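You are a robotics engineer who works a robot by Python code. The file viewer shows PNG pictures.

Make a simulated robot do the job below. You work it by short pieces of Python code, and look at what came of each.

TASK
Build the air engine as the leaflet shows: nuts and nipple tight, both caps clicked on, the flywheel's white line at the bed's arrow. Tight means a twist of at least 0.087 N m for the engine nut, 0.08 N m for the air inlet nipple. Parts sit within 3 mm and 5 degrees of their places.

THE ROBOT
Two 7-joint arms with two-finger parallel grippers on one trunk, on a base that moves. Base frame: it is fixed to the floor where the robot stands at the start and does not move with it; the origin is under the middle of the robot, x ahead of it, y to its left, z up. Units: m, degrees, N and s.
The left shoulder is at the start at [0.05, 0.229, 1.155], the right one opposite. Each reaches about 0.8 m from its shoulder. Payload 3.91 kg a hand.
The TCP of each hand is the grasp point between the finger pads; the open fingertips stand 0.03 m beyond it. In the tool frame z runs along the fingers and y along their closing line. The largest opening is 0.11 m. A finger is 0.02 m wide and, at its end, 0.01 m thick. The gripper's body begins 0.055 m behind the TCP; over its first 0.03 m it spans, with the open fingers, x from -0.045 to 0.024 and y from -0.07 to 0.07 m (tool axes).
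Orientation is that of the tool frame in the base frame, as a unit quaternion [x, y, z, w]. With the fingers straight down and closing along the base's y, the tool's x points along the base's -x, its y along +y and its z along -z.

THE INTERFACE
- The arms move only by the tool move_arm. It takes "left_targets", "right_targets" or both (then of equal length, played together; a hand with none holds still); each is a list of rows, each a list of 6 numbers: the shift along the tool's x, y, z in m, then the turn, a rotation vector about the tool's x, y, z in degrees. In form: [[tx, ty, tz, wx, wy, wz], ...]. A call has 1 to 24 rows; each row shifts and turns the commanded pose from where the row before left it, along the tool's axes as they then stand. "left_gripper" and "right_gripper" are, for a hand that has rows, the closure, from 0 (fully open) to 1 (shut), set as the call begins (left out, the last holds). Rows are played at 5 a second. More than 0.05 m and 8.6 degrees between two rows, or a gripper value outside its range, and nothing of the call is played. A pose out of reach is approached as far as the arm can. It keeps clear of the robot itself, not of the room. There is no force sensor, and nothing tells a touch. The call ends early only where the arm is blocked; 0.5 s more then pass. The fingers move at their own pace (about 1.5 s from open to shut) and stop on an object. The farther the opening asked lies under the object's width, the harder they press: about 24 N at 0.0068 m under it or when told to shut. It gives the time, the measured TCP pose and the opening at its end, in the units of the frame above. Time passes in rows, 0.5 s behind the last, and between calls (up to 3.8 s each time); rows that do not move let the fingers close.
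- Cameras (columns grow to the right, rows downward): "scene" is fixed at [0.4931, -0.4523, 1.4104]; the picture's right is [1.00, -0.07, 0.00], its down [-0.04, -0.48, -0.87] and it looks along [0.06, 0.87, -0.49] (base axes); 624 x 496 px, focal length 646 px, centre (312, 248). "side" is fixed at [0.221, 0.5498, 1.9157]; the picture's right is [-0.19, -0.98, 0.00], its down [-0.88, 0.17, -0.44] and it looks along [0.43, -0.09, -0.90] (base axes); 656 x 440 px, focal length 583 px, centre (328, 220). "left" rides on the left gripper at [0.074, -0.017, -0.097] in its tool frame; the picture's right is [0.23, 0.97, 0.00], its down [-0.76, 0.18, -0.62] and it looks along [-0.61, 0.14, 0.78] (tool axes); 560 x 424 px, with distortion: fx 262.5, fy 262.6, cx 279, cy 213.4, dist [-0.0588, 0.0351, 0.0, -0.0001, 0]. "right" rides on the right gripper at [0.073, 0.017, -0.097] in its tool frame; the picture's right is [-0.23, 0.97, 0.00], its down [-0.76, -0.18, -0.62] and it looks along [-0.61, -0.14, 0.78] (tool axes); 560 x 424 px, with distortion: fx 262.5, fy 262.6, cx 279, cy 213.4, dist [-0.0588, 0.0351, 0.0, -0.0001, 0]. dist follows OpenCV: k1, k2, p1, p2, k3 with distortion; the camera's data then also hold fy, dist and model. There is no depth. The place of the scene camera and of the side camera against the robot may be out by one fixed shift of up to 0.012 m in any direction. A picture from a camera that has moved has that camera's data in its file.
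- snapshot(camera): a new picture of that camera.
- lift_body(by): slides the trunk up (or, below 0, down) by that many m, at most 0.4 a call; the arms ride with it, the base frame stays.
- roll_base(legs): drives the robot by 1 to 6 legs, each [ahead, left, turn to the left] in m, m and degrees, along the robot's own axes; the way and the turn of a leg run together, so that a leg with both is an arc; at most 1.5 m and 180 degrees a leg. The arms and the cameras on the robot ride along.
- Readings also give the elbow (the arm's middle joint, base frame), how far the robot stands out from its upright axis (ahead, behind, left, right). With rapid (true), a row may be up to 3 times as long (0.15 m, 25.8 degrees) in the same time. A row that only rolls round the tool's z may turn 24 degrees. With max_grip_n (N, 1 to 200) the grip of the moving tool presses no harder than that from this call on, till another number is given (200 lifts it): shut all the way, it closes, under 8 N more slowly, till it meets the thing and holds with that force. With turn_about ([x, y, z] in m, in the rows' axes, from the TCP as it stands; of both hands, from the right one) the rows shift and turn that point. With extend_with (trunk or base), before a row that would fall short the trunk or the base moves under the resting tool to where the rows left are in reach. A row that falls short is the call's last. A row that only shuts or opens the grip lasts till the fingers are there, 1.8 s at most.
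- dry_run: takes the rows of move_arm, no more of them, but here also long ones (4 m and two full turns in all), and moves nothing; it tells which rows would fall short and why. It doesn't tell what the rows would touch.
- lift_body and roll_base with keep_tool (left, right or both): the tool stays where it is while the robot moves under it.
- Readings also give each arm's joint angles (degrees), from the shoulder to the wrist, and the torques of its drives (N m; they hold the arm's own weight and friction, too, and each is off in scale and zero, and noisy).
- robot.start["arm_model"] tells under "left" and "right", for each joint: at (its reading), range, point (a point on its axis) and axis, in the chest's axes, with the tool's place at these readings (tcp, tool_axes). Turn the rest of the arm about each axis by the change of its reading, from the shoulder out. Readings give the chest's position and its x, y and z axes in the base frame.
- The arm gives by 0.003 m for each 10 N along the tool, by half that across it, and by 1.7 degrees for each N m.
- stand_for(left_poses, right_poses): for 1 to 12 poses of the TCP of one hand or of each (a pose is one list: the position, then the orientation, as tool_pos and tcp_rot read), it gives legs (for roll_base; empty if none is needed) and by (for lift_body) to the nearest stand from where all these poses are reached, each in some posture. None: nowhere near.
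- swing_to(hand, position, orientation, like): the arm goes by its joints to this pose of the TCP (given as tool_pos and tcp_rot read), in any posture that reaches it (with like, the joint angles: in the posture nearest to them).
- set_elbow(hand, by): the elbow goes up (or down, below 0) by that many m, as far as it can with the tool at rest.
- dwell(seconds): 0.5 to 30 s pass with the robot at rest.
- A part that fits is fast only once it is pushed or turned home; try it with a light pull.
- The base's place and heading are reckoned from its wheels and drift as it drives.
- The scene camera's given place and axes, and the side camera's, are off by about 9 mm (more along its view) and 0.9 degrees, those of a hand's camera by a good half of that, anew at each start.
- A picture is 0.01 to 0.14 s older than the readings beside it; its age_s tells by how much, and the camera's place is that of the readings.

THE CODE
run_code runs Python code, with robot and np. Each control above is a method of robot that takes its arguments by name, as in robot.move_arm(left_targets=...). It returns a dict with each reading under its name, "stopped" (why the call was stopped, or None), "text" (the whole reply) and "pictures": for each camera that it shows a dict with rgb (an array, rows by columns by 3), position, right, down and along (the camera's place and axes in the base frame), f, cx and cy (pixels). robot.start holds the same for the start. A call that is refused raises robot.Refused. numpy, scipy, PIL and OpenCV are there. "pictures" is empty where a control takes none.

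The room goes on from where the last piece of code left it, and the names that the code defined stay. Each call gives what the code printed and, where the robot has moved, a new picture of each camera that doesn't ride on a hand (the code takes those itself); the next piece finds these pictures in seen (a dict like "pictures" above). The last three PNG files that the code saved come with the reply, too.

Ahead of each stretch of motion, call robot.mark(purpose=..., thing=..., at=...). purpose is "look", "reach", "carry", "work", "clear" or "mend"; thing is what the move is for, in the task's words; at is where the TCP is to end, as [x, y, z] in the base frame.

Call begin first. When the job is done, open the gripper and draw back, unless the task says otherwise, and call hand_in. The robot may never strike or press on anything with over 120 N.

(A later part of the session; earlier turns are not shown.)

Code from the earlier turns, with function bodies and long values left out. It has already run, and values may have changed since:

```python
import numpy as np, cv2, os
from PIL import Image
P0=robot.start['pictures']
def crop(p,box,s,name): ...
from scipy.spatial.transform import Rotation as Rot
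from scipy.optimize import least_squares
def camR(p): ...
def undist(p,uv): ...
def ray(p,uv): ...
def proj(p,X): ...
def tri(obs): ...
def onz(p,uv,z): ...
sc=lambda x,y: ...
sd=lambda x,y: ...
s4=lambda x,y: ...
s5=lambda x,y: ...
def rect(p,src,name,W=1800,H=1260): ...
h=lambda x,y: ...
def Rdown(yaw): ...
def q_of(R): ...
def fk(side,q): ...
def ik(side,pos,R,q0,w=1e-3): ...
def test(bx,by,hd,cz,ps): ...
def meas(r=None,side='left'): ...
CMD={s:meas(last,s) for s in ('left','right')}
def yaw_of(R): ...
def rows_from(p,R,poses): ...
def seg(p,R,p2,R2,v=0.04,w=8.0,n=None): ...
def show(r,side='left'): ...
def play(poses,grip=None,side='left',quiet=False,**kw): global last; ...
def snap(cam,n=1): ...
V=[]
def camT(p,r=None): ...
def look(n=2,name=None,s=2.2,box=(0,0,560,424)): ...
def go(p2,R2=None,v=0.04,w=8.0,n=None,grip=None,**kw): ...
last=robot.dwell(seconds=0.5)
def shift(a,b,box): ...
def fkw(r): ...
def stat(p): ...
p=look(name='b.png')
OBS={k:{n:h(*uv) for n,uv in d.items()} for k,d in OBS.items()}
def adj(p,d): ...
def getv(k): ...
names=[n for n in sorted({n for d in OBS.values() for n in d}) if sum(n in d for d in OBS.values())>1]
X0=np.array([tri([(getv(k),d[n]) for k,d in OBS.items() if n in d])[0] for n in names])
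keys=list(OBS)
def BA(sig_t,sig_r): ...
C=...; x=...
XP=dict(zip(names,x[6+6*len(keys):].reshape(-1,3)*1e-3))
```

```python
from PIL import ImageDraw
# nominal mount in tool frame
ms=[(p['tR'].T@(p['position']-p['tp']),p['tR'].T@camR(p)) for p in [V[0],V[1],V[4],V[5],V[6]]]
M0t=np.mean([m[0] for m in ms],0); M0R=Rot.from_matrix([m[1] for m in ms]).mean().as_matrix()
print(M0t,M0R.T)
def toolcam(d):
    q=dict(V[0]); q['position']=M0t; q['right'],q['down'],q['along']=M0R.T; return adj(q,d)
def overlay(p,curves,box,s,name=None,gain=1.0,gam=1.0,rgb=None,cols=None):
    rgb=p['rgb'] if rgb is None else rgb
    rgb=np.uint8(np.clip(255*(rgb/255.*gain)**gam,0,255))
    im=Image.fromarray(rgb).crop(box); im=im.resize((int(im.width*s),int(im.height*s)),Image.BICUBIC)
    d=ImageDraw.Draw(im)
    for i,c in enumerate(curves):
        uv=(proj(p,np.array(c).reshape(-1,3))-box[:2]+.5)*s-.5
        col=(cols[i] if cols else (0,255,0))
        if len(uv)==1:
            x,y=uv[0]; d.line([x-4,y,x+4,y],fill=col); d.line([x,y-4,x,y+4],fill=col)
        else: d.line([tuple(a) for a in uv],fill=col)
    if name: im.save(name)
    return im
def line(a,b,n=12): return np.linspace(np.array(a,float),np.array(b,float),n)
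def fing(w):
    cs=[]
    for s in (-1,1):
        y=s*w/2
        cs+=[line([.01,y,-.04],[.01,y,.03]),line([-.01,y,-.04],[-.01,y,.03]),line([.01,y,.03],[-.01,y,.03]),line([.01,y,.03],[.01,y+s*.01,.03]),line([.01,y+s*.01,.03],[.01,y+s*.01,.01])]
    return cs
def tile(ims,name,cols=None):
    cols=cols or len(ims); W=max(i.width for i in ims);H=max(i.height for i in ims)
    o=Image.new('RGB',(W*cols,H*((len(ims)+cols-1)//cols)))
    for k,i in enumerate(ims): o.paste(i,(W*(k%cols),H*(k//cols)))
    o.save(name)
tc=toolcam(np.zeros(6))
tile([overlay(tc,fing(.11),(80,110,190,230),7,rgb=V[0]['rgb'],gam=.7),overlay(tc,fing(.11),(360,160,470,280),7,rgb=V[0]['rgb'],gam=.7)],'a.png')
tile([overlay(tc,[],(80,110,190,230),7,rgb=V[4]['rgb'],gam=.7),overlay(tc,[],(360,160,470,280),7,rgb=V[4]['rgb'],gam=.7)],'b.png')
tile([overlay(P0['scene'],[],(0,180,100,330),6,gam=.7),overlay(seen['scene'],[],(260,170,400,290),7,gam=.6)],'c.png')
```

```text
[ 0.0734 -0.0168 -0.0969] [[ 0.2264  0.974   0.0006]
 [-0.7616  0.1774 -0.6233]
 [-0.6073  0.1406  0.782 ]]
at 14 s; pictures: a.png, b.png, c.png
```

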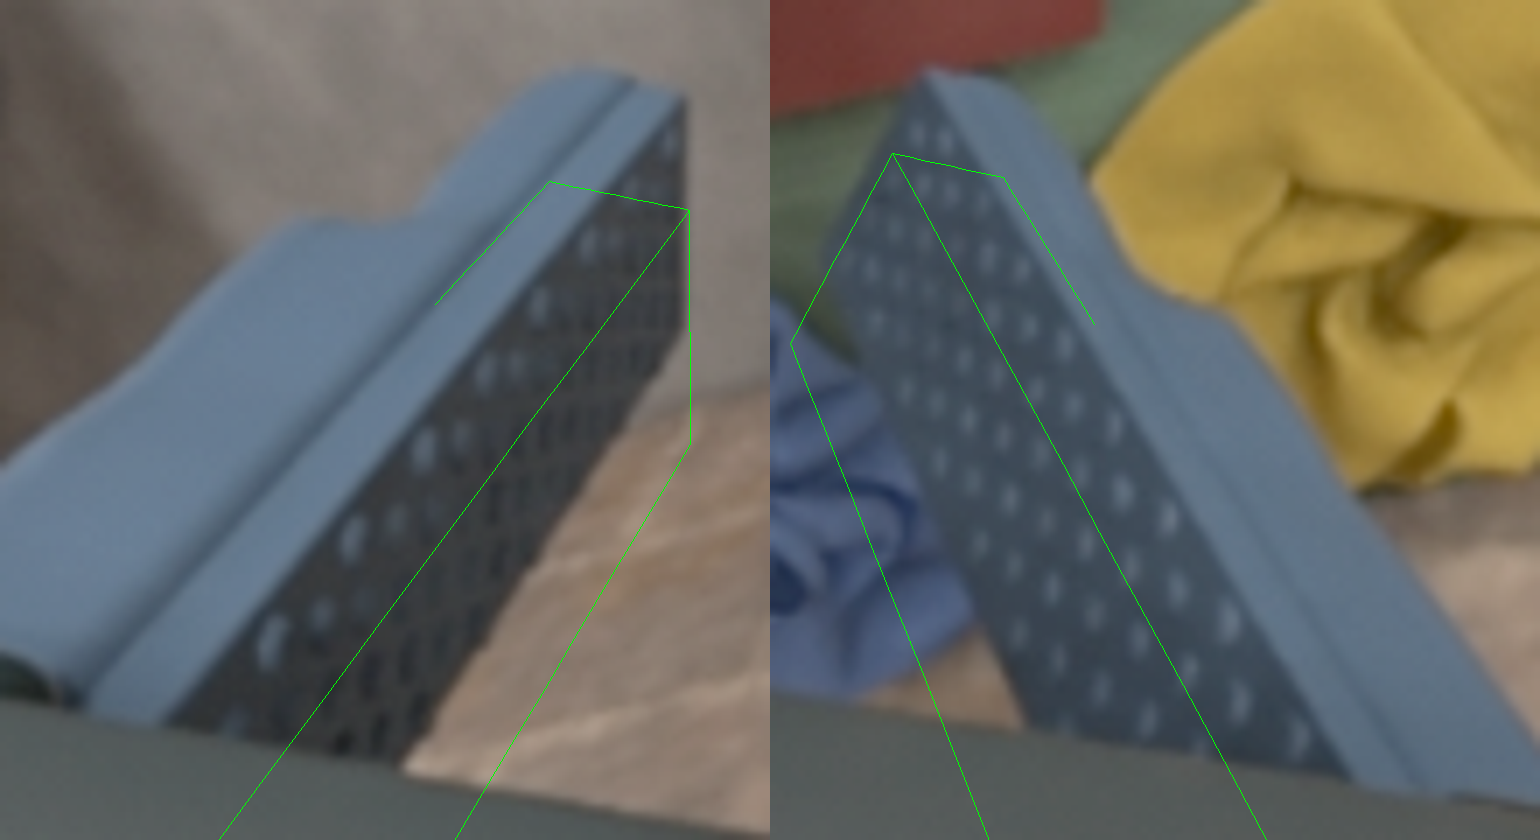

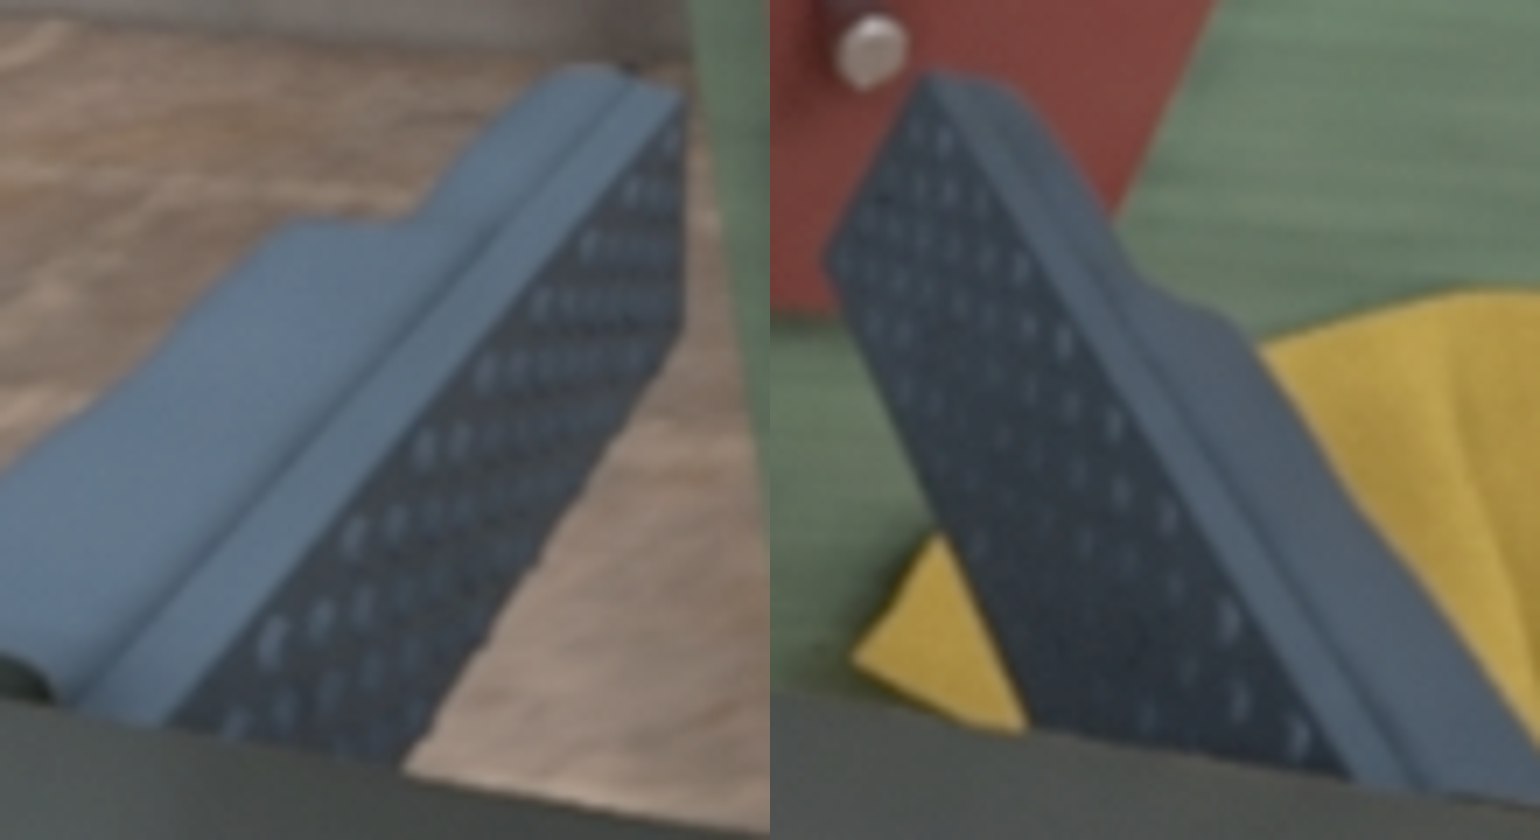

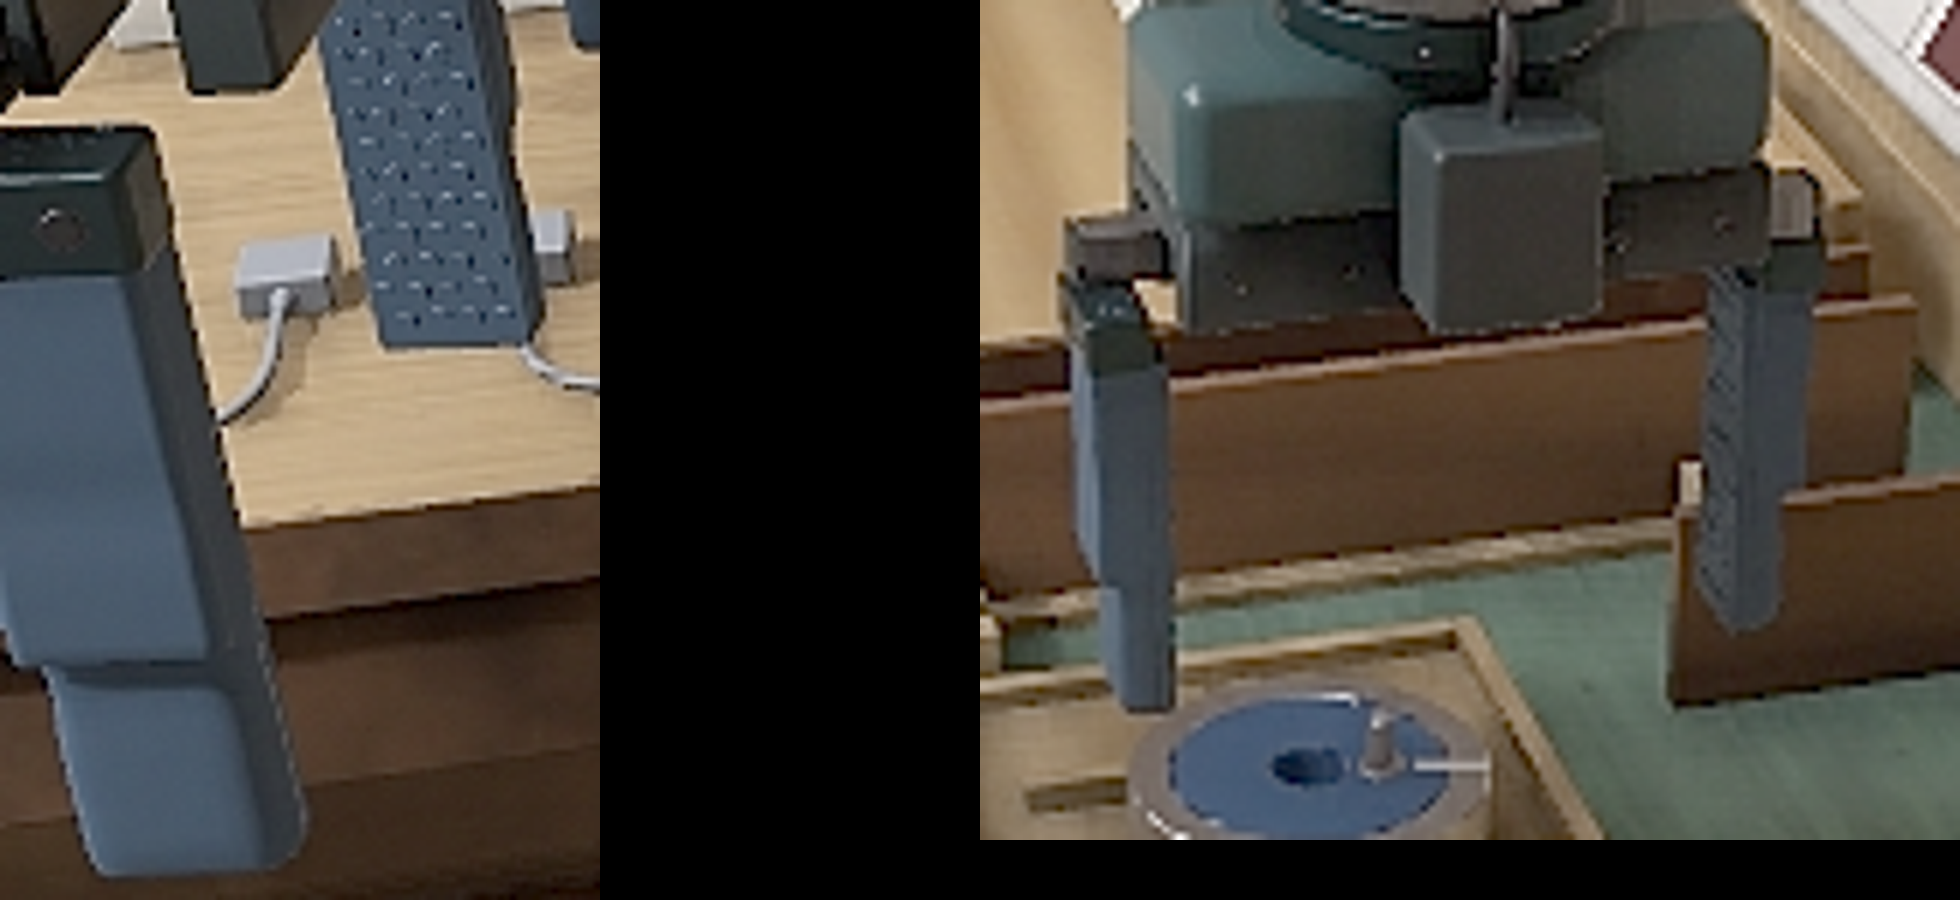

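```python
from scipy.ndimage import map_coordinates, gaussian_filter1d
def Rz(a): 
    c,s=np.cos(np.radians(a)),np.sin(np.radians(a)); return np.array([[c,-s,0],[s,c,0],[0,0,1.]])
def circ(x,y,z,r,a0=0,a1=360,n=24):
    a=np.radians(np.linspace(a0,a1,n+1)); return np.stack([x+r*np.cos(a),y+r*np.sin(a),np.full(len(a),float(z))],1)
def rect4(x0,x1,y0,y1,z,m=2,n=14):
    return [line([x0+m,y0,z],[x1-m,y0,z],n),line([x1,y0+m,z],[x1,y1-m,z],n),line([x1-m,y1,z],[x0+m,y1,z],n),line([x0,y1-m,z],[x0,y0+m,z],n)]
def cyl_sil(x,y,z0,z1,r,c,n=8):
    d=np.array([x-c[0],y-c[1]]);D=np.linalg.norm(d);d/=D;t=np.array([-d[1],d[0]]);k=min(r/D,.99)
    return [line(np.r_[np.array([x,y])+r*(s*t*np.sqrt(1-k*k)-d*k),z0],np.r_[np.array([x,y])+r*(s*t*np.sqrt(1-k*k)-d*k),z1],n) for s in(-1,1)]
def far_arc(x,y,z,r,c,span=170,near=False,n=12):
    a=np.degrees(np.arctan2(y-c[1],x-c[0]))+(180 if near else 0); return circ(x,y,z,r,a-span/2,a+span/2,n)
def pose_of(P,k):
    R=Rz(P[k+'a'])
    if k+'rx' in P: R=Rot.from_rotvec([P[k+'rx'],P[k+'ry'],0],degrees=True).as_matrix()@R
    return np.array([P[k+'x'],P[k+'y'],P[k+'z']]),R
def place(fn,k):
    # fn(P,c_local)->curves in local mm ; pose params k+x,y,z,a
    def g(P,c):
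        t,R=pose_of(P,k); return [cv@R.T+t for cv in fn(P,R.T@(c-t))]
    return g
def toolpose(p):
    U,_,Vt=np.linalg.svd(camR(p)); R=U@Vt@M0R.T; return p['position']-R@M0t,R
def six(P,k): return np.array([P.get(k+str(i),0.) for i in range(6)])
def cam_of(P,k):
    if isinstance(k,tuple): # tool-frame view
        q=toolcam(six(P,'m')); q['rgb']=V[k[1]]['rgb']; q['w']=V[k[1]]['w']; return q
    if isinstance(k,str): return adj(FV[k],six(P,k.split('_')[0]))
    return adj(adj(V[k],six(P,'v%d_'%k)),six(P,'m'))
FV={'scene':P0['scene'],'side':P0['side']}
def gmask(P,w):
    m=np.zeros((424,560),np.uint8); tc=toolcam(six(P,'m'))
    cv2.fillPoly(m,[np.int32([[0,222],[40,195],[62,205],[280,241],[495,276],[560,335],[560,424],[0,424]])],1)
    for s in(-1,1):
        for z0,z1,t in((-.05,.012,.0155),(.0,.0305,.0105)):
            pts=[[x,s*(w/2+y),z] for x in(-.0105,.0105) for y in(0,t) for z in(z0,z1)]
            cv2.fillConvexPoly(m,cv2.convexHull(np.int32(np.round(proj(tc,pts)))),1)
    return cv2.dilate(m,np.ones((5,5),np.uint8))
def detect(cam,curves,L,mask=None,thr=3.0):
    img=cam['rgb'].astype(np.float32); out=[]; ts=np.arange(-L-1,L+1.01,.25); i0=0
    for cv in curves:
        uv=proj(cam,cv*1e-3); tg=np.gradient(uv,axis=0); tg/=np.linalg.norm(tg,axis=1)[:,None]+1e-9; nr=np.stack([-tg[:,1],tg[:,0]],1)
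        S=uv[:,None,None]+nr[:,None,None]*ts[None,:,None,None]+tg[:,None,None]*np.array([-.7,0,.7])[None,None,:,None]
        pr=np.stack([map_coordinates(img[...,c],[S[...,1],S[...,0]],order=1,mode='nearest').mean(2) for c in range(3)],-1)
        g=np.linalg.norm(gaussian_filter1d(pr,2.2,axis=1,order=1),axis=2)*4
        for j in range(len(uv)):
            u,v=uv[j]
            if not(3<u<img.shape[1]-4 and 3<v<img.shape[0]-4): continue
            if mask is not None and mask[int(round(v)),int(round(u))]: continue
            gj=g[j]; pk=[i for i in range(4,len(ts)-4) if gj[i]>=gj[i-1] and gj[i]>gj[i+1] and gj[i]>thr]
            if not pk: continue
            i=max(pk,key=lambda i:gj[i]*np.exp(-.5*(ts[i]/(.7*L))**2))
            t=ts[i]+.25*.5*(gj[i-1]-gj[i+1])/(gj[i-1]-2*gj[i]+gj[i+1])
            out.append((i0+j,*(uv[j]+nr[j]*t),*nr[j],min(1,gj[i]/12)))
        i0+=len(uv)
    return np.array(out).reshape(-1,6)
def fit(P,free,items,Ls=(3,2,1.5),pts=(),sig=.45,verbose=True,masks={},prior=None):
    # free: {name:prior sigma}; items: [(viewkey,[models])]; pts: [(viewkey,fn(P)->xyz mm,uv,sigma)]
    P=dict(P); ks=list(free); 
    for k in ks: P.setdefault(k,0.)
    x0=np.array([(prior or {}).get(k,0. if (k[0]=='v' and '_' in k) else P[k]) for k in ks]); sg=np.array([free[k] for k in ks]); x=np.array([P[k] for k in ks])
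    def cur(Q,k,ms):
        c=cam_of(Q,k); return c,[cv for m in ms for cv in m(Q,c['position']*1e3)]
    for L in Ls:
        D=[]
        for k,ms in items:
            c,cs=cur(P,k,ms); mk=None
            if isinstance(k,int): mk=gmask(P,V[k]['w'])
            if isinstance(k,tuple) and k[0]=='held': mk=gmask(P,V[k[1]]['w'])
            if k in masks: mk=masks[k] if mk is None else (mk|masks[k])
            D.append(detect(c,cs,L,mk))
        def res(Q,i):
            k,ms=items[i]; d=D[i]
            if len(d)==0: return np.zeros(0)
            c,cs=cur(Q,k,ms); X=np.concatenate(cs)[d[:,0].astype(int)]
            return ((proj(c,X*1e-3)-d[:,1:3])*d[:,3:5]).sum(1)*d[:,5]/sig
        def f(x):
            Q=dict(P);Q.update(zip(ks,x))
            r=np.concatenate([res(Q,i) for i in range(len(items))]+[np.zeros(0)])
            r=np.sign(r)*np.sqrt(np.log1p(r*r))
            return np.concatenate([r,(x-x0)/sg]+[(proj(cam_of(Q,k),np.array(fn(Q))*1e-3)-uv)/s for k,fn,uv,s in pts])
        for it in range(6):
            r=f(x); J=np.stack([(f(x+np.eye(len(x))[i]*1e-3)-r)/1e-3 for i in range(len(x))],1)
            dx=np.linalg.lstsq(J,-r,rcond=None)[0]; a=1
            while a>.05 and (f(x+a*dx)**2).sum()>(r**2).sum(): a/=2
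            x=x+a*dx
            if np.abs(a*dx).max()<.01: break
        P.update(zip(ks,x))
    sdv=np.sqrt(np.diag(np.linalg.inv(J.T@J)))
    if verbose:
        print(' '.join('%s=%.2f(%.2f)'%(k,P[k],s) for k,s in zip(ks,sdv)))
        print('  n,med px:',[(items[i][0],len(D[i]),round(float(np.median(np.abs(res(P,i)))*sig),2)) for i in range(len(items)) if len(D[i])])
    return P
def ov(P,k,ms,s=5,pad=12,gam=.75,box=None,draw=True):
    c=cam_of(P,k); cs=[cv*1e-3 for m in ms for cv in m(P,c['position']*1e3)]
    if box is None:
        uv=proj(c,np.concatenate(cs)); H,W=c['rgb'].shape[:2]
        box=(max(0,int(uv[:,0].min()-pad)),max(0,int(uv[:,1].min()-pad)),min(W,int(uv[:,0].max()+pad)),min(H,int(uv[:,1].max()+pad)))
    if s>20: s=s/max(box[2]-box[0],box[3]-box[1])
    return overlay(c,cs if draw else [],box,s,gam=gam)
def fingers(w):
    def g(P,c):
        cs=[]; hw=P['fw']/2
        for s in(-1,1):
            y=s*(w*1e3/2+P['fo'])
            cs+=[line([hw,y,-20],[hw,y,28],16),line([-hw,y,-8],[-hw,y,28],16),line([hw-1.5,y,30],[-hw+1.5,y,30],12)]
        return cs
    return g
P={'fw':20.,'fo':0.}
cl=lambda x,y:(80+(x+.5)/7-.5,110+(y+.5)/7-.5); cr=lambda x,y:(360+(x-770+.5)/7-.5,160+(y+.5)/7-.5)
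pts=[(('f',0),lambda P:[10,-55,30],cl(686,95),.3),(('f',0),lambda P:[-10,-55,30],cl(686,331),.3),(('f',0),lambda P:[10,55,30],cr(922,72),.3),(('f',0),lambda P:[-10,55,30],cr(824,262),.3)]
FM={'m%d'%i:(6 if i<3 else .6) for i in range(6)}
P=fit(P,FM,[],Ls=(1,),pts=pts)
P=fit(P,dict(FM,fw=.3,fo=.1),[(('f',i),[fingers(.11)]) for i in (0,1,4,5,6)],prior={k:0 for k in FM})
ov(P,('f',4),[fingers(.11)],s=5).save('a.png')
```

```text
m0=1.13(1.39) m1=4.37(1.21) m2=3.54(0.29) m3=-1.07(0.48) m4=-0.71(0.47) m5=-0.84(0.14)
  n,med px: []
m0=-2.46(0.26) m1=6.31(0.20) m2=3.75(0.26) m3=-0.41(0.09) m4=0.56(0.10) m5=-0.44(0.04) fw=19.22(0.06) fo=0.03(0.10)
  n,med px: [(('f', 0), 88, 0.08), (('f', 1), 88, 0.07), (('f', 4), 88, 0.08), (('f', 5), 86, 0.13), (('f', 6), 84, 0.18)]
at 14 s; pictures: a.png
```

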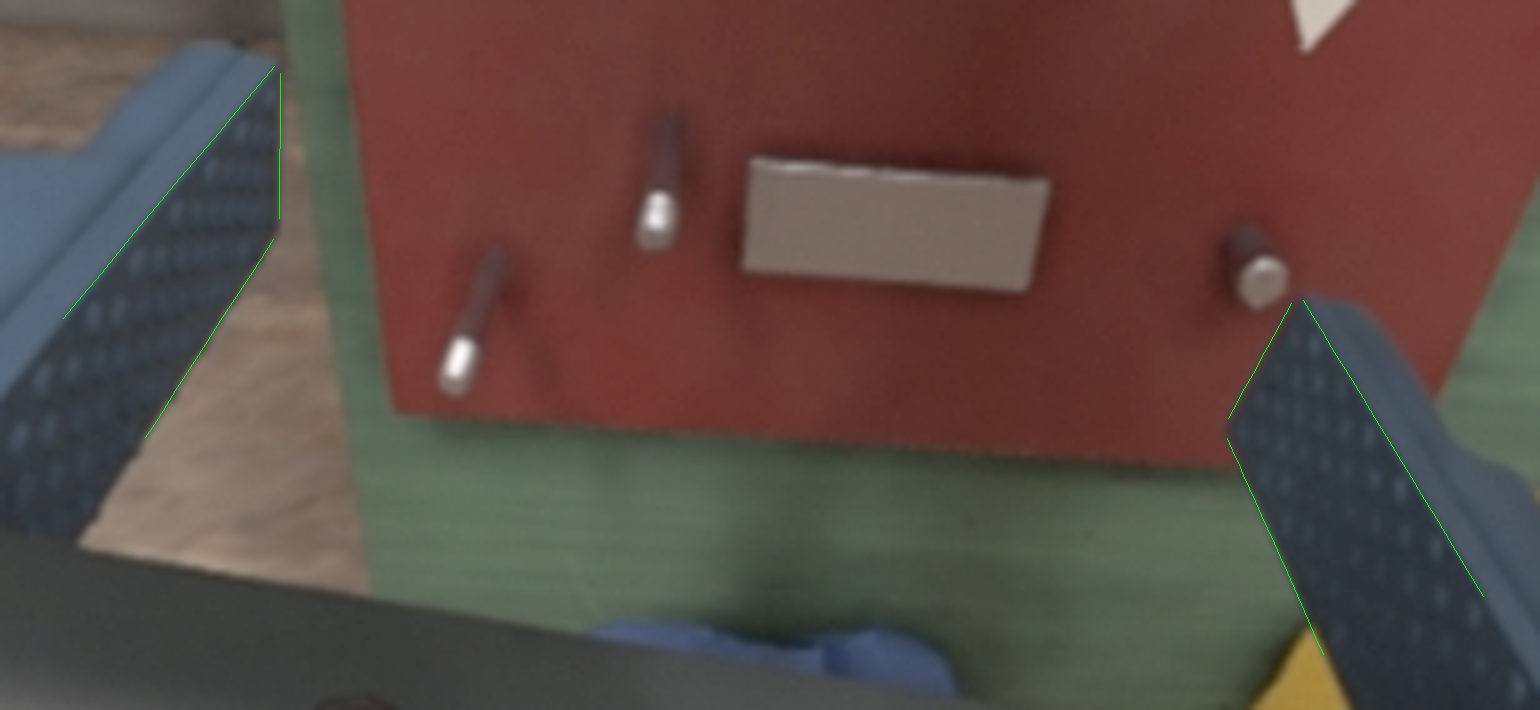

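```python
for i in range(6):
    P['scene%d'%i]=x[6+6*keys.index('scene')+i]; P['side%d'%i]=x[6+6*keys.index('side')+i]
fr=dict({'scene%d'%i:(15 if i<3 else 1.5) for i in range(6)},**{'side%d'%i:(15 if i<3 else 1.5) for i in range(6)})
pts=[]
for n in names:
    for j,a in enumerate('xyz'): P['p'+n+a]=XP[n][j]*1e3; fr['p'+n+a]=50
    for k in keys:
        if n in OBS[k]: pts.append((k,(lambda Q,n=n:[Q['p'+n+a] for a in 'xyz']),OBS[k][n],.4))
P=fit(P,fr,[],Ls=(1,),pts=pts,verbose=False)
pt=lambda n:np.array([P['p'+n+a] for a in 'xyz'])
for n in names: print(n,np.round(pt(n),1),end='; ')
def bp(k,uv,z): return onz(cam_of(P,k),uv,z*1e-3)*1e3
def loc(k,uvs,z,o,a,f=h): return np.round([(bp(k,f(*u),z)-o)@Rz(a) for u in uvs],1)[:,:2].tolist()
print()
ob=(pt('b1')+pt('b2'))/2
print('block',loc(6,[(600,160),(750,200),(684,372),(559,343)],ob[2],ob,-80))
print('gasket',loc(5,[(595,102),(675,209),(571,294),(492,208)],pt('gc')[2],pt('gc'),-80))
print('cover',loc(5,[(285,117),(428,214),(487,106)],pt('cc')[2],pt('cc'),23))
st1=tri([(cam_of(P,4),h(557,346)),(cam_of(P,'scene'),sc(1050,500)),(cam_of(P,'side'),sd(909,192))]);st2=tri([(cam_of(P,4),h(468,410)),(cam_of(P,'scene'),sc(1204,558)),(cam_of(P,'side'),sd(950,105))])
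print(st1,st2)
oB=(st1[0]+st2[0])*500
print('bed',loc(4,[(415,190),(980,240),(442,425),(835,231),(872,234),(845,265)],pt('ar')[2],oB,-80),[np.round((pt(n)-oB)@Rz(-80),1) for n in ('s1','s2','s3','s4','ax')])
```

```text
ar [729.1 188.6 875.4]; ax [769.8 195.2 889.4]; b1 [584.9 308.7 892.6]; b2 [621.9 278.5 892.1]; bp [604.5 273.6 892.6]; bush [548.8 292.3 880.6]; c1 [541.5 116.6 877.5]; c2 [563.5 160.1 877.4]; cc [552.6 138.6 877.2]; e1 [745.6   6.7 859.3]; e2 [705.2 242.5 871.3]; fly [573.1 386.3 879.6]; g1 [600.8 194.9 874.6]; g2 [637.3 165.1 875. ]; gc [619.1 179.9 874.8]; n1 [574.1  92.5 869.9]; n2 [575.2 203.6 869.4]; rA [641.1 104.9 870. ]; rB [578.5  63.7 869.4]; red [554.6  51.6 874. ]; s1 [774.7  91.8 878.1]; s2 [764.4 149.8 879.5]; s3 [788.4 154.1 878.6]; s4 [797.4  95.1 878.7]; yel [507.7 189.8 874. ]; 
block [[-32.7, -24.6], [-32.9, 25.1], [32.5, 23.9], [31.8, -25.5]]
gasket [[-28.9, -22.9], [-27.8, 25.7], [28.2, 23.7], [26.9, -23.3]]
cover [[-28.6, -23.7], [28.7, -24.9], [30.4, 22.0]]
(array([0.7714, 0.0763, 0.9199]), [array([-0.2, -0.7]), array([ 0. , -0.1]), array([-0.1, -0.2])]) (array([0.8083, 0.0457, 0.9197]), [array([-0.3, -0.7]), array([-0.5,  0.1]), array([-0.2, -0.5])])
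bed [[40.9, -56.9], [-191.5, -52.5], [43.6, 55.4], [-129.2, -51.6], [-145.0, -51.6], [-137.7, -38.1]] [array([-33. ,  -9.6, -41.7]), array([-91.9,  -9.7, -40.3]), array([-91.9,  14.7, -41.2]), array([-32.3,  13.3, -41.1]), array([-135.6,    3.6,  -30.4])]
at 14 s; pictures: none, as the robot has not moved
```

```python
def holes(P,r,z=0): return [circ(s*P['sx'],s*P['sy'],z,r,n=16) for s in(-1,1)]
def m_gasket(P,c): return rect4(-P['gL']/2,P['gL']/2,-P['gW']/2,P['gW']/2,0)+holes(P,P['gh'])+[circ(0,0,0,P['gc'])]
def m_cover(P,c): return rect4(-P['cL']/2,P['cL']/2,-P['cW']/2,P['cW']/2,0)+holes(P,P['ch'])+[circ(0,0,0,P['cc'],n=16)]
def m_block(P,c): return rect4(P['b0'],P['b1'],-P['bW']/2,P['bW']/2,0)+holes(P,P['bh'])+[circ(P['bpx'],0,0,2,n=10)]
def m_bedplate(P,c):
    a,b,w=P['B0'],P['B1'],P['BW']/2; es=rect4(a,b,-w,w,-.3,n=20); bot=rect4(a,b,-w,w,-P['BH'],n=20)
    near=[c[1]<-w,c[0]>b,c[1]>w,c[0]<a]
    return [e for e,nr in zip(es,near) if not nr]
def m_bedbot(P,c):
    a,b,w=P['B0'],P['B1'],P['BW']/2; bot=rect4(a,b,-w,w,-P['BH'],n=20)
    near=[c[1]<-w,c[0]>b,c[1]>w,c[0]<a]
    return [e for e,nr in zip(bot,near) if nr]
def m_guide(P,c):
    a,b,w=P['G0'],P['G1'],P['GW']/2; es=rect4(a,b,-w,w,P['GH']); lo=rect4(a,b,-w,w,0)
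    near=[c[1]<-w,c[0]>b,c[1]>w,c[0]<a]
    return [e for e,nr in zip(es,near) if not nr]
def m_arrow(P,c): return [line([P['Ax']+s*P['Aw']*.85,P['Ay']+(P['At']-P['Ay'])*.15,0],[P['Ax']+s*P['Aw']*.1,P['Ay']+(P['At']-P['Ay'])*.9,0],8) for s in(-1,1)]
def m_studs(P,c,z0=4):
    o=[]
    for s in(-1,1):
        o+=cyl_sil(s*P['sx'],s*P['sy'],z0,P['sH']-1.5,P['sr'],c,n=12)+[far_arc(s*P['sx'],s*P['sy'],P['sH'],P['sr']-.3,c,120,n=5)]
    return o
def m_axle(P,c): return [circ(P['Ax'],0,P['aH'],P['ar'],n=16)]+cyl_sil(P['Ax'],0,2,P['aH']-1,P['ar'],c,n=5)
gasket,cover,block=place(m_gasket,'g'),place(m_cover,'c'),place(m_block,'b')
bedplate,bedbot,guide,arrow,studs,axle=[place(m,'B') for m in (m_bedplate,m_bedbot,m_guide,m_arrow,m_studs,m_axle)]
P.update(sx=18,sy=15.7,gL=56,gW=48,gh=3.6,gc=8,cL=58,cW=48,ch=3.6,cc=4.2,b0=-32.5,b1=32.5,bW=50,bh=3.6,bpx=20,B0=-191,B1=42,BW=113,BH=13,G0=-92,G1=-32.5,GW=24,GH=3,Ax=-135.7,Aw=8,Ay=-55,At=-41,sH=44.5,sr=3,aH=14,ar=4.8)
P.update(gx=619.1,gy=179.9,gz=874.8,ga=-81,cx=552.6,cy=138.6,cz=877.3,ca=22,bx=ob[0],by=ob[1],bz=892.4,ba=-81,Bx=oB[0],By=oB[1],Bz=875.4,Ba=-81.5)
def fre(s,v=5): return {k:v for k in s.split()}
bedm=[bedplate,guide,arrow,studs,axle]
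items=[(0,[gasket,cover,block,bedplate,guide,arrow]),(1,[gasket,block]+bedm),(4,bedm),(5,[gasket,cover,block,bedplate,guide,arrow,axle]),(6,[gasket,block,arrow,axle]),('scene',[gasket,cover,block]+bedm),('side',[gasket,cover,block,bedplate,guide])]+[(('f',i),[fingers(.11)]) for i in (0,1,4)]
free=dict(FM,fw=.3,fo=.1); free.update(fre('sx sy gL gW gh gc cL cW ch cc b0 b1 bW bh bpx B0 B1 BW G0 G1 GW GH Ax Aw At sH sr aH ar gx gy gz ga cx cy cz ca bx by bz ba Bx By Bz Ba'))
free.update({c+str(i):(15 if i<3 else 1.5) for i in range(6) for c in('scene','side')})
def vfree(ks,st=.6,sr=.1): return {'v%d_%d'%(k,i):(st if i<3 else sr) for k in ks for i in range(6)}
free.update(vfree([0,1,4,5,6]))
import time;t=time.time()
P=fit(P,free,items,Ls=(3,2,1.3),prior={k:0 for k in FM}); print(time.time()-t)
tile([ov(P,4,bedm,s=1400)],'a.png'); tile([ov(P,5,[gasket,cover],s=750),ov(P,6,[block],s=750)],'b.png'); ov(P,'scene',[gasket,cover,block]+bedm,s=1500).save('c.png')
```

```text
m0=-2.46(0.22) m1=6.35(0.17) m2=3.71(0.26) m3=-0.39(0.07) m4=0.56(0.08) m5=-0.41(0.04) fw=19.18(0.06) fo=0.06(0.10) sx=17.94(0.05) sy=15.97(0.05) gL=58.00(0.16) gW=47.99(0.14) gh=3.50(0.05) gc=7.96(0.06) cL=58.48(0.16) cW=48.23(0.15) ch=3.17(0.06) cc=3.97(0.08) b0=-32.74(0.14) b1=32.67(0.12) bW=49.94(0.16) bh=3.08(0.05) bpx=19.12(0.21) B0=-193.07(0.41) B1=43.96(0.17) BW=114.42(0.49) G0=-92.97(0.25) G1=-32.57(0.39) GW=26.40(0.44) GH=2.93(0.33) Ax=-136.51(0.29) Aw=8.34(0.19) At=-39.95(0.34) sH=43.09(0.33) sr=1.72(0.06) aH=15.62(0.24) ar=4.71(0.08) gx=619.09(0.39) gy=180.25(0.36) gz=874.99(0.68) ga=-81.31(0.14) cx=552.46(0.41) cy=138.49(0.38) cz=877.08(0.68) ca=21.54(0.16) bx=603.31(0.41) by=293.66(0.44) bz=892.45(0.66) ba=-80.98(0.14) Bx=790.25(0.58) By=59.64(0.44) Bz=874.59(0.71) Ba=-81.33(0.09) scene0=3.92(1.54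) side0=2.77(2.90) scene1=24.73(1.27) side1=-1.66(2.97) scene2=-2.92(1.41) side2=12.60(2.38) scene3=1.06(0.08) side3=0.58(0.15) scene4=1.31(0.11) side4=0.37(0.15) scene5=0.61(0.09) side5=0.93(0.10) v0_0=-0.16(0.49) v0_1=-0.12(0.50) v0_2=0.33(0.45) v0_3=0.02(0.06) v0_4=0.09(0.06) v0_5=-0.09(0.06) v1_0=0.70(0.43) v1_1=-0.08(0.45) v1_2=0.10(0.35) v1_3=0.01(0.07) v1_4=0.05(0.06) v1_5=0.04(0.05) v4_0=-0.76(0.43) v4_1=0.37(0.43) v4_2=-0.69(0.38) v4_3=0.04(0.08) v4_4=-0.09(0.08) v4_5=-0.05(0.07) v5_0=-0.09(0.41) v5_1=-0.44(0.41) v5_2=0.07(0.34) v5_3=-0.03(0.07) v5_4=-0.02(0.07) v5_5=0.10(0.06) v6_0=0.50(0.43) v6_1=-0.06(0.49) v6_2=-0.14(0.42) v6_3=0.02(0.08) v6_4=-0.04(0.07) v6_5=0.06(0.07)
  n,med px: [(0, 385, 0.16), (1, 361, 0.12), (4, 176, 0.14), (5, 317, 0.14), (6, 207, 0.21), ('scene', 492, 0.17), ('side', 383, 0.12), (('f', 0), 88, 0.09), (('f', 1), 88, 0.06), (('f', 4), 88, 0.07)]
18.726318359375
at 14 s; pictures: a.png, b.png, c.png
```

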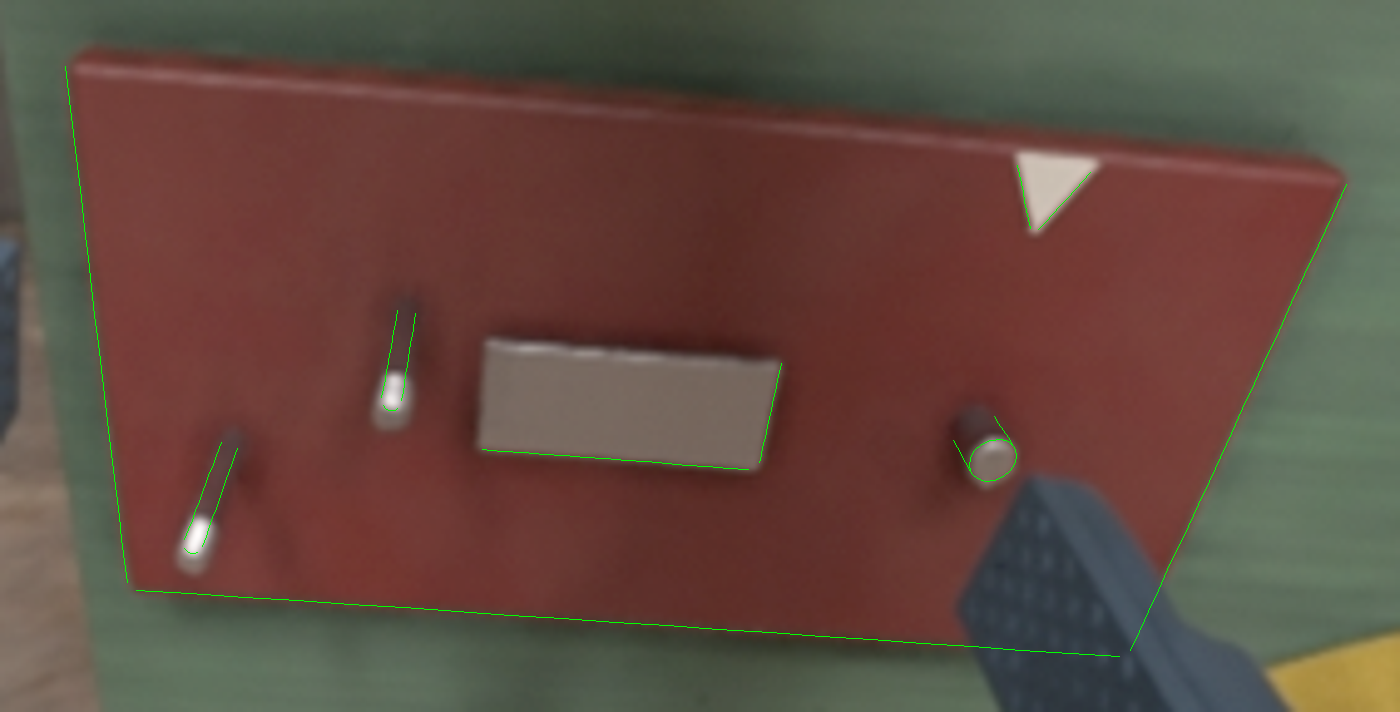

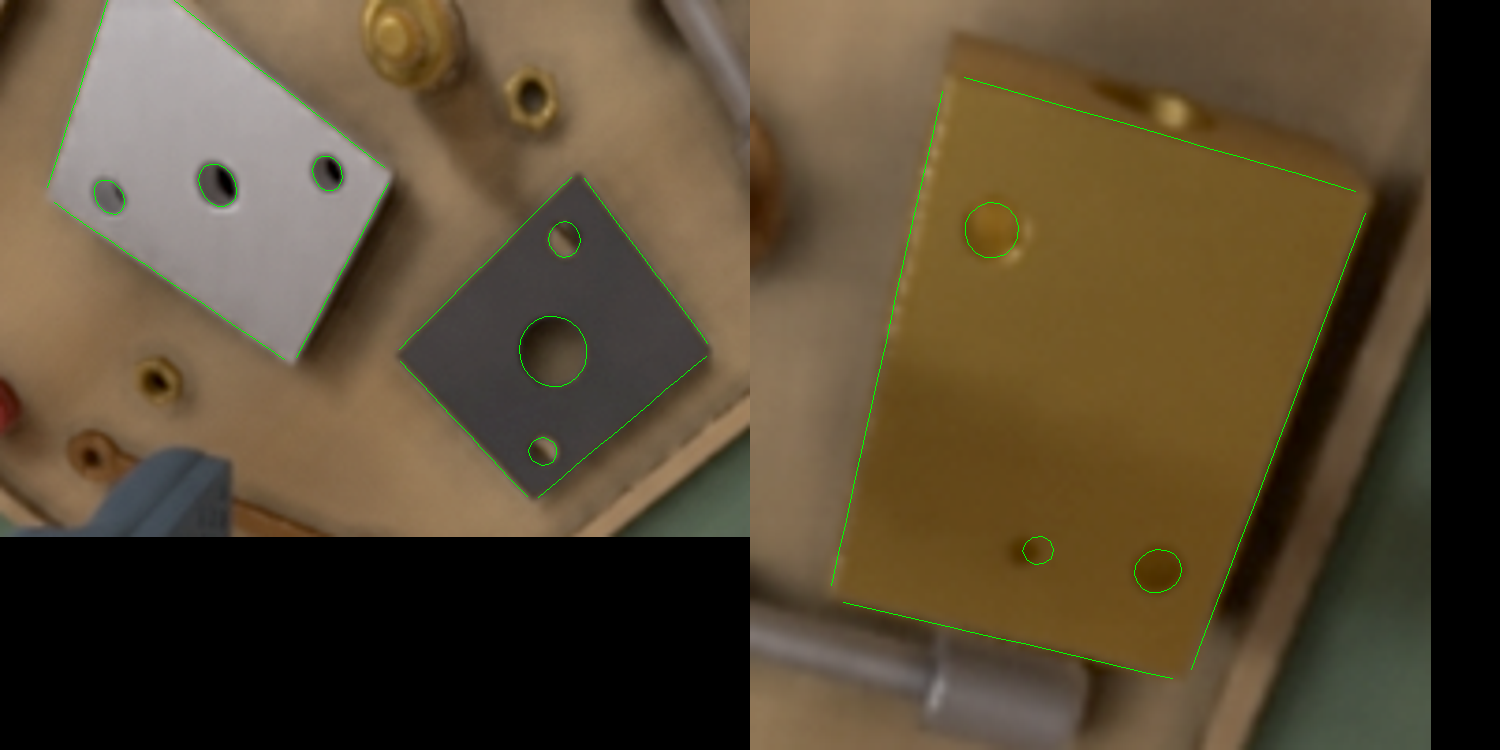

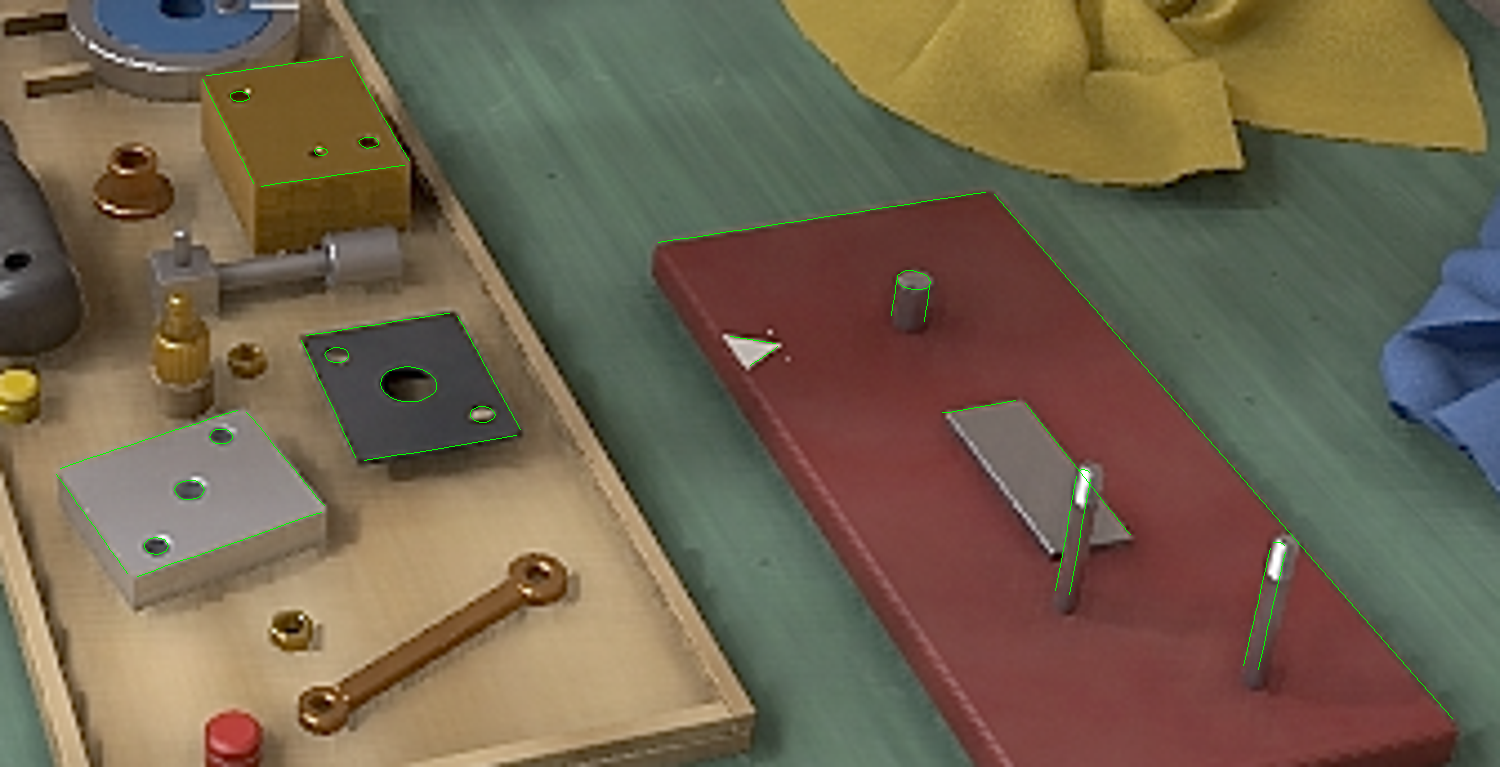

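```python
def chroma(p):
    f=p['rgb'].astype(np.float32); c=(f[...,0]-(f[...,1]+f[...,2])/2); q=dict(p); q['rgb']=np.uint8(np.clip(np.repeat(c[...,None],3,2)*2.5+40,0,255)); return q
V.append(chroma(V[4])); V.append(chroma(V[1])); FV['scene_c']=chroma(P0['scene']); print(len(V))
for i in range(6): P['v7_%d'%i]=P['v4_%d'%i]; P['v8_%d'%i]=P['v1_%d'%i]
P.update(sx=18,sy=16,sr=3,sH=46)
Q=fit(P,fre('Bx By Ba sH sr'),[(7,[studs]),(8,[studs]),('scene_c',[studs])],Ls=(2,1.5,1.5))
Q2=fit(Q,fre('Ax aH ar'),[(7,[axle]),(8,[axle]),('scene_c',[axle])],Ls=(2,1.5,1.5))
tile([ov(Q,k,[studs],s=500,pad=8) for k in (4,7,1,'scene','scene_c',8)],'a.png',3)
tile([ov(Q,k,[studs],s=750,pad=8,draw=False) for k in (4,'scene')],'b.png')
```

```text
9
Bx=791.94(0.10) By=59.84(0.05) Ba=-81.43(0.16) sH=43.98(0.25) sr=2.99(0.05)
  n,med px: [(7, 60, 0.18), (8, 60, 0.19), ('scene_c', 59, 0.23)]
Ax=-137.37(0.13) aH=12.65(0.27) ar=5.40(0.09)
  n,med px: [(7, 24, 0.36), (8, 27, 0.31), ('scene_c', 27, 0.63)]
at 14 s; pictures: a.png, b.png
```

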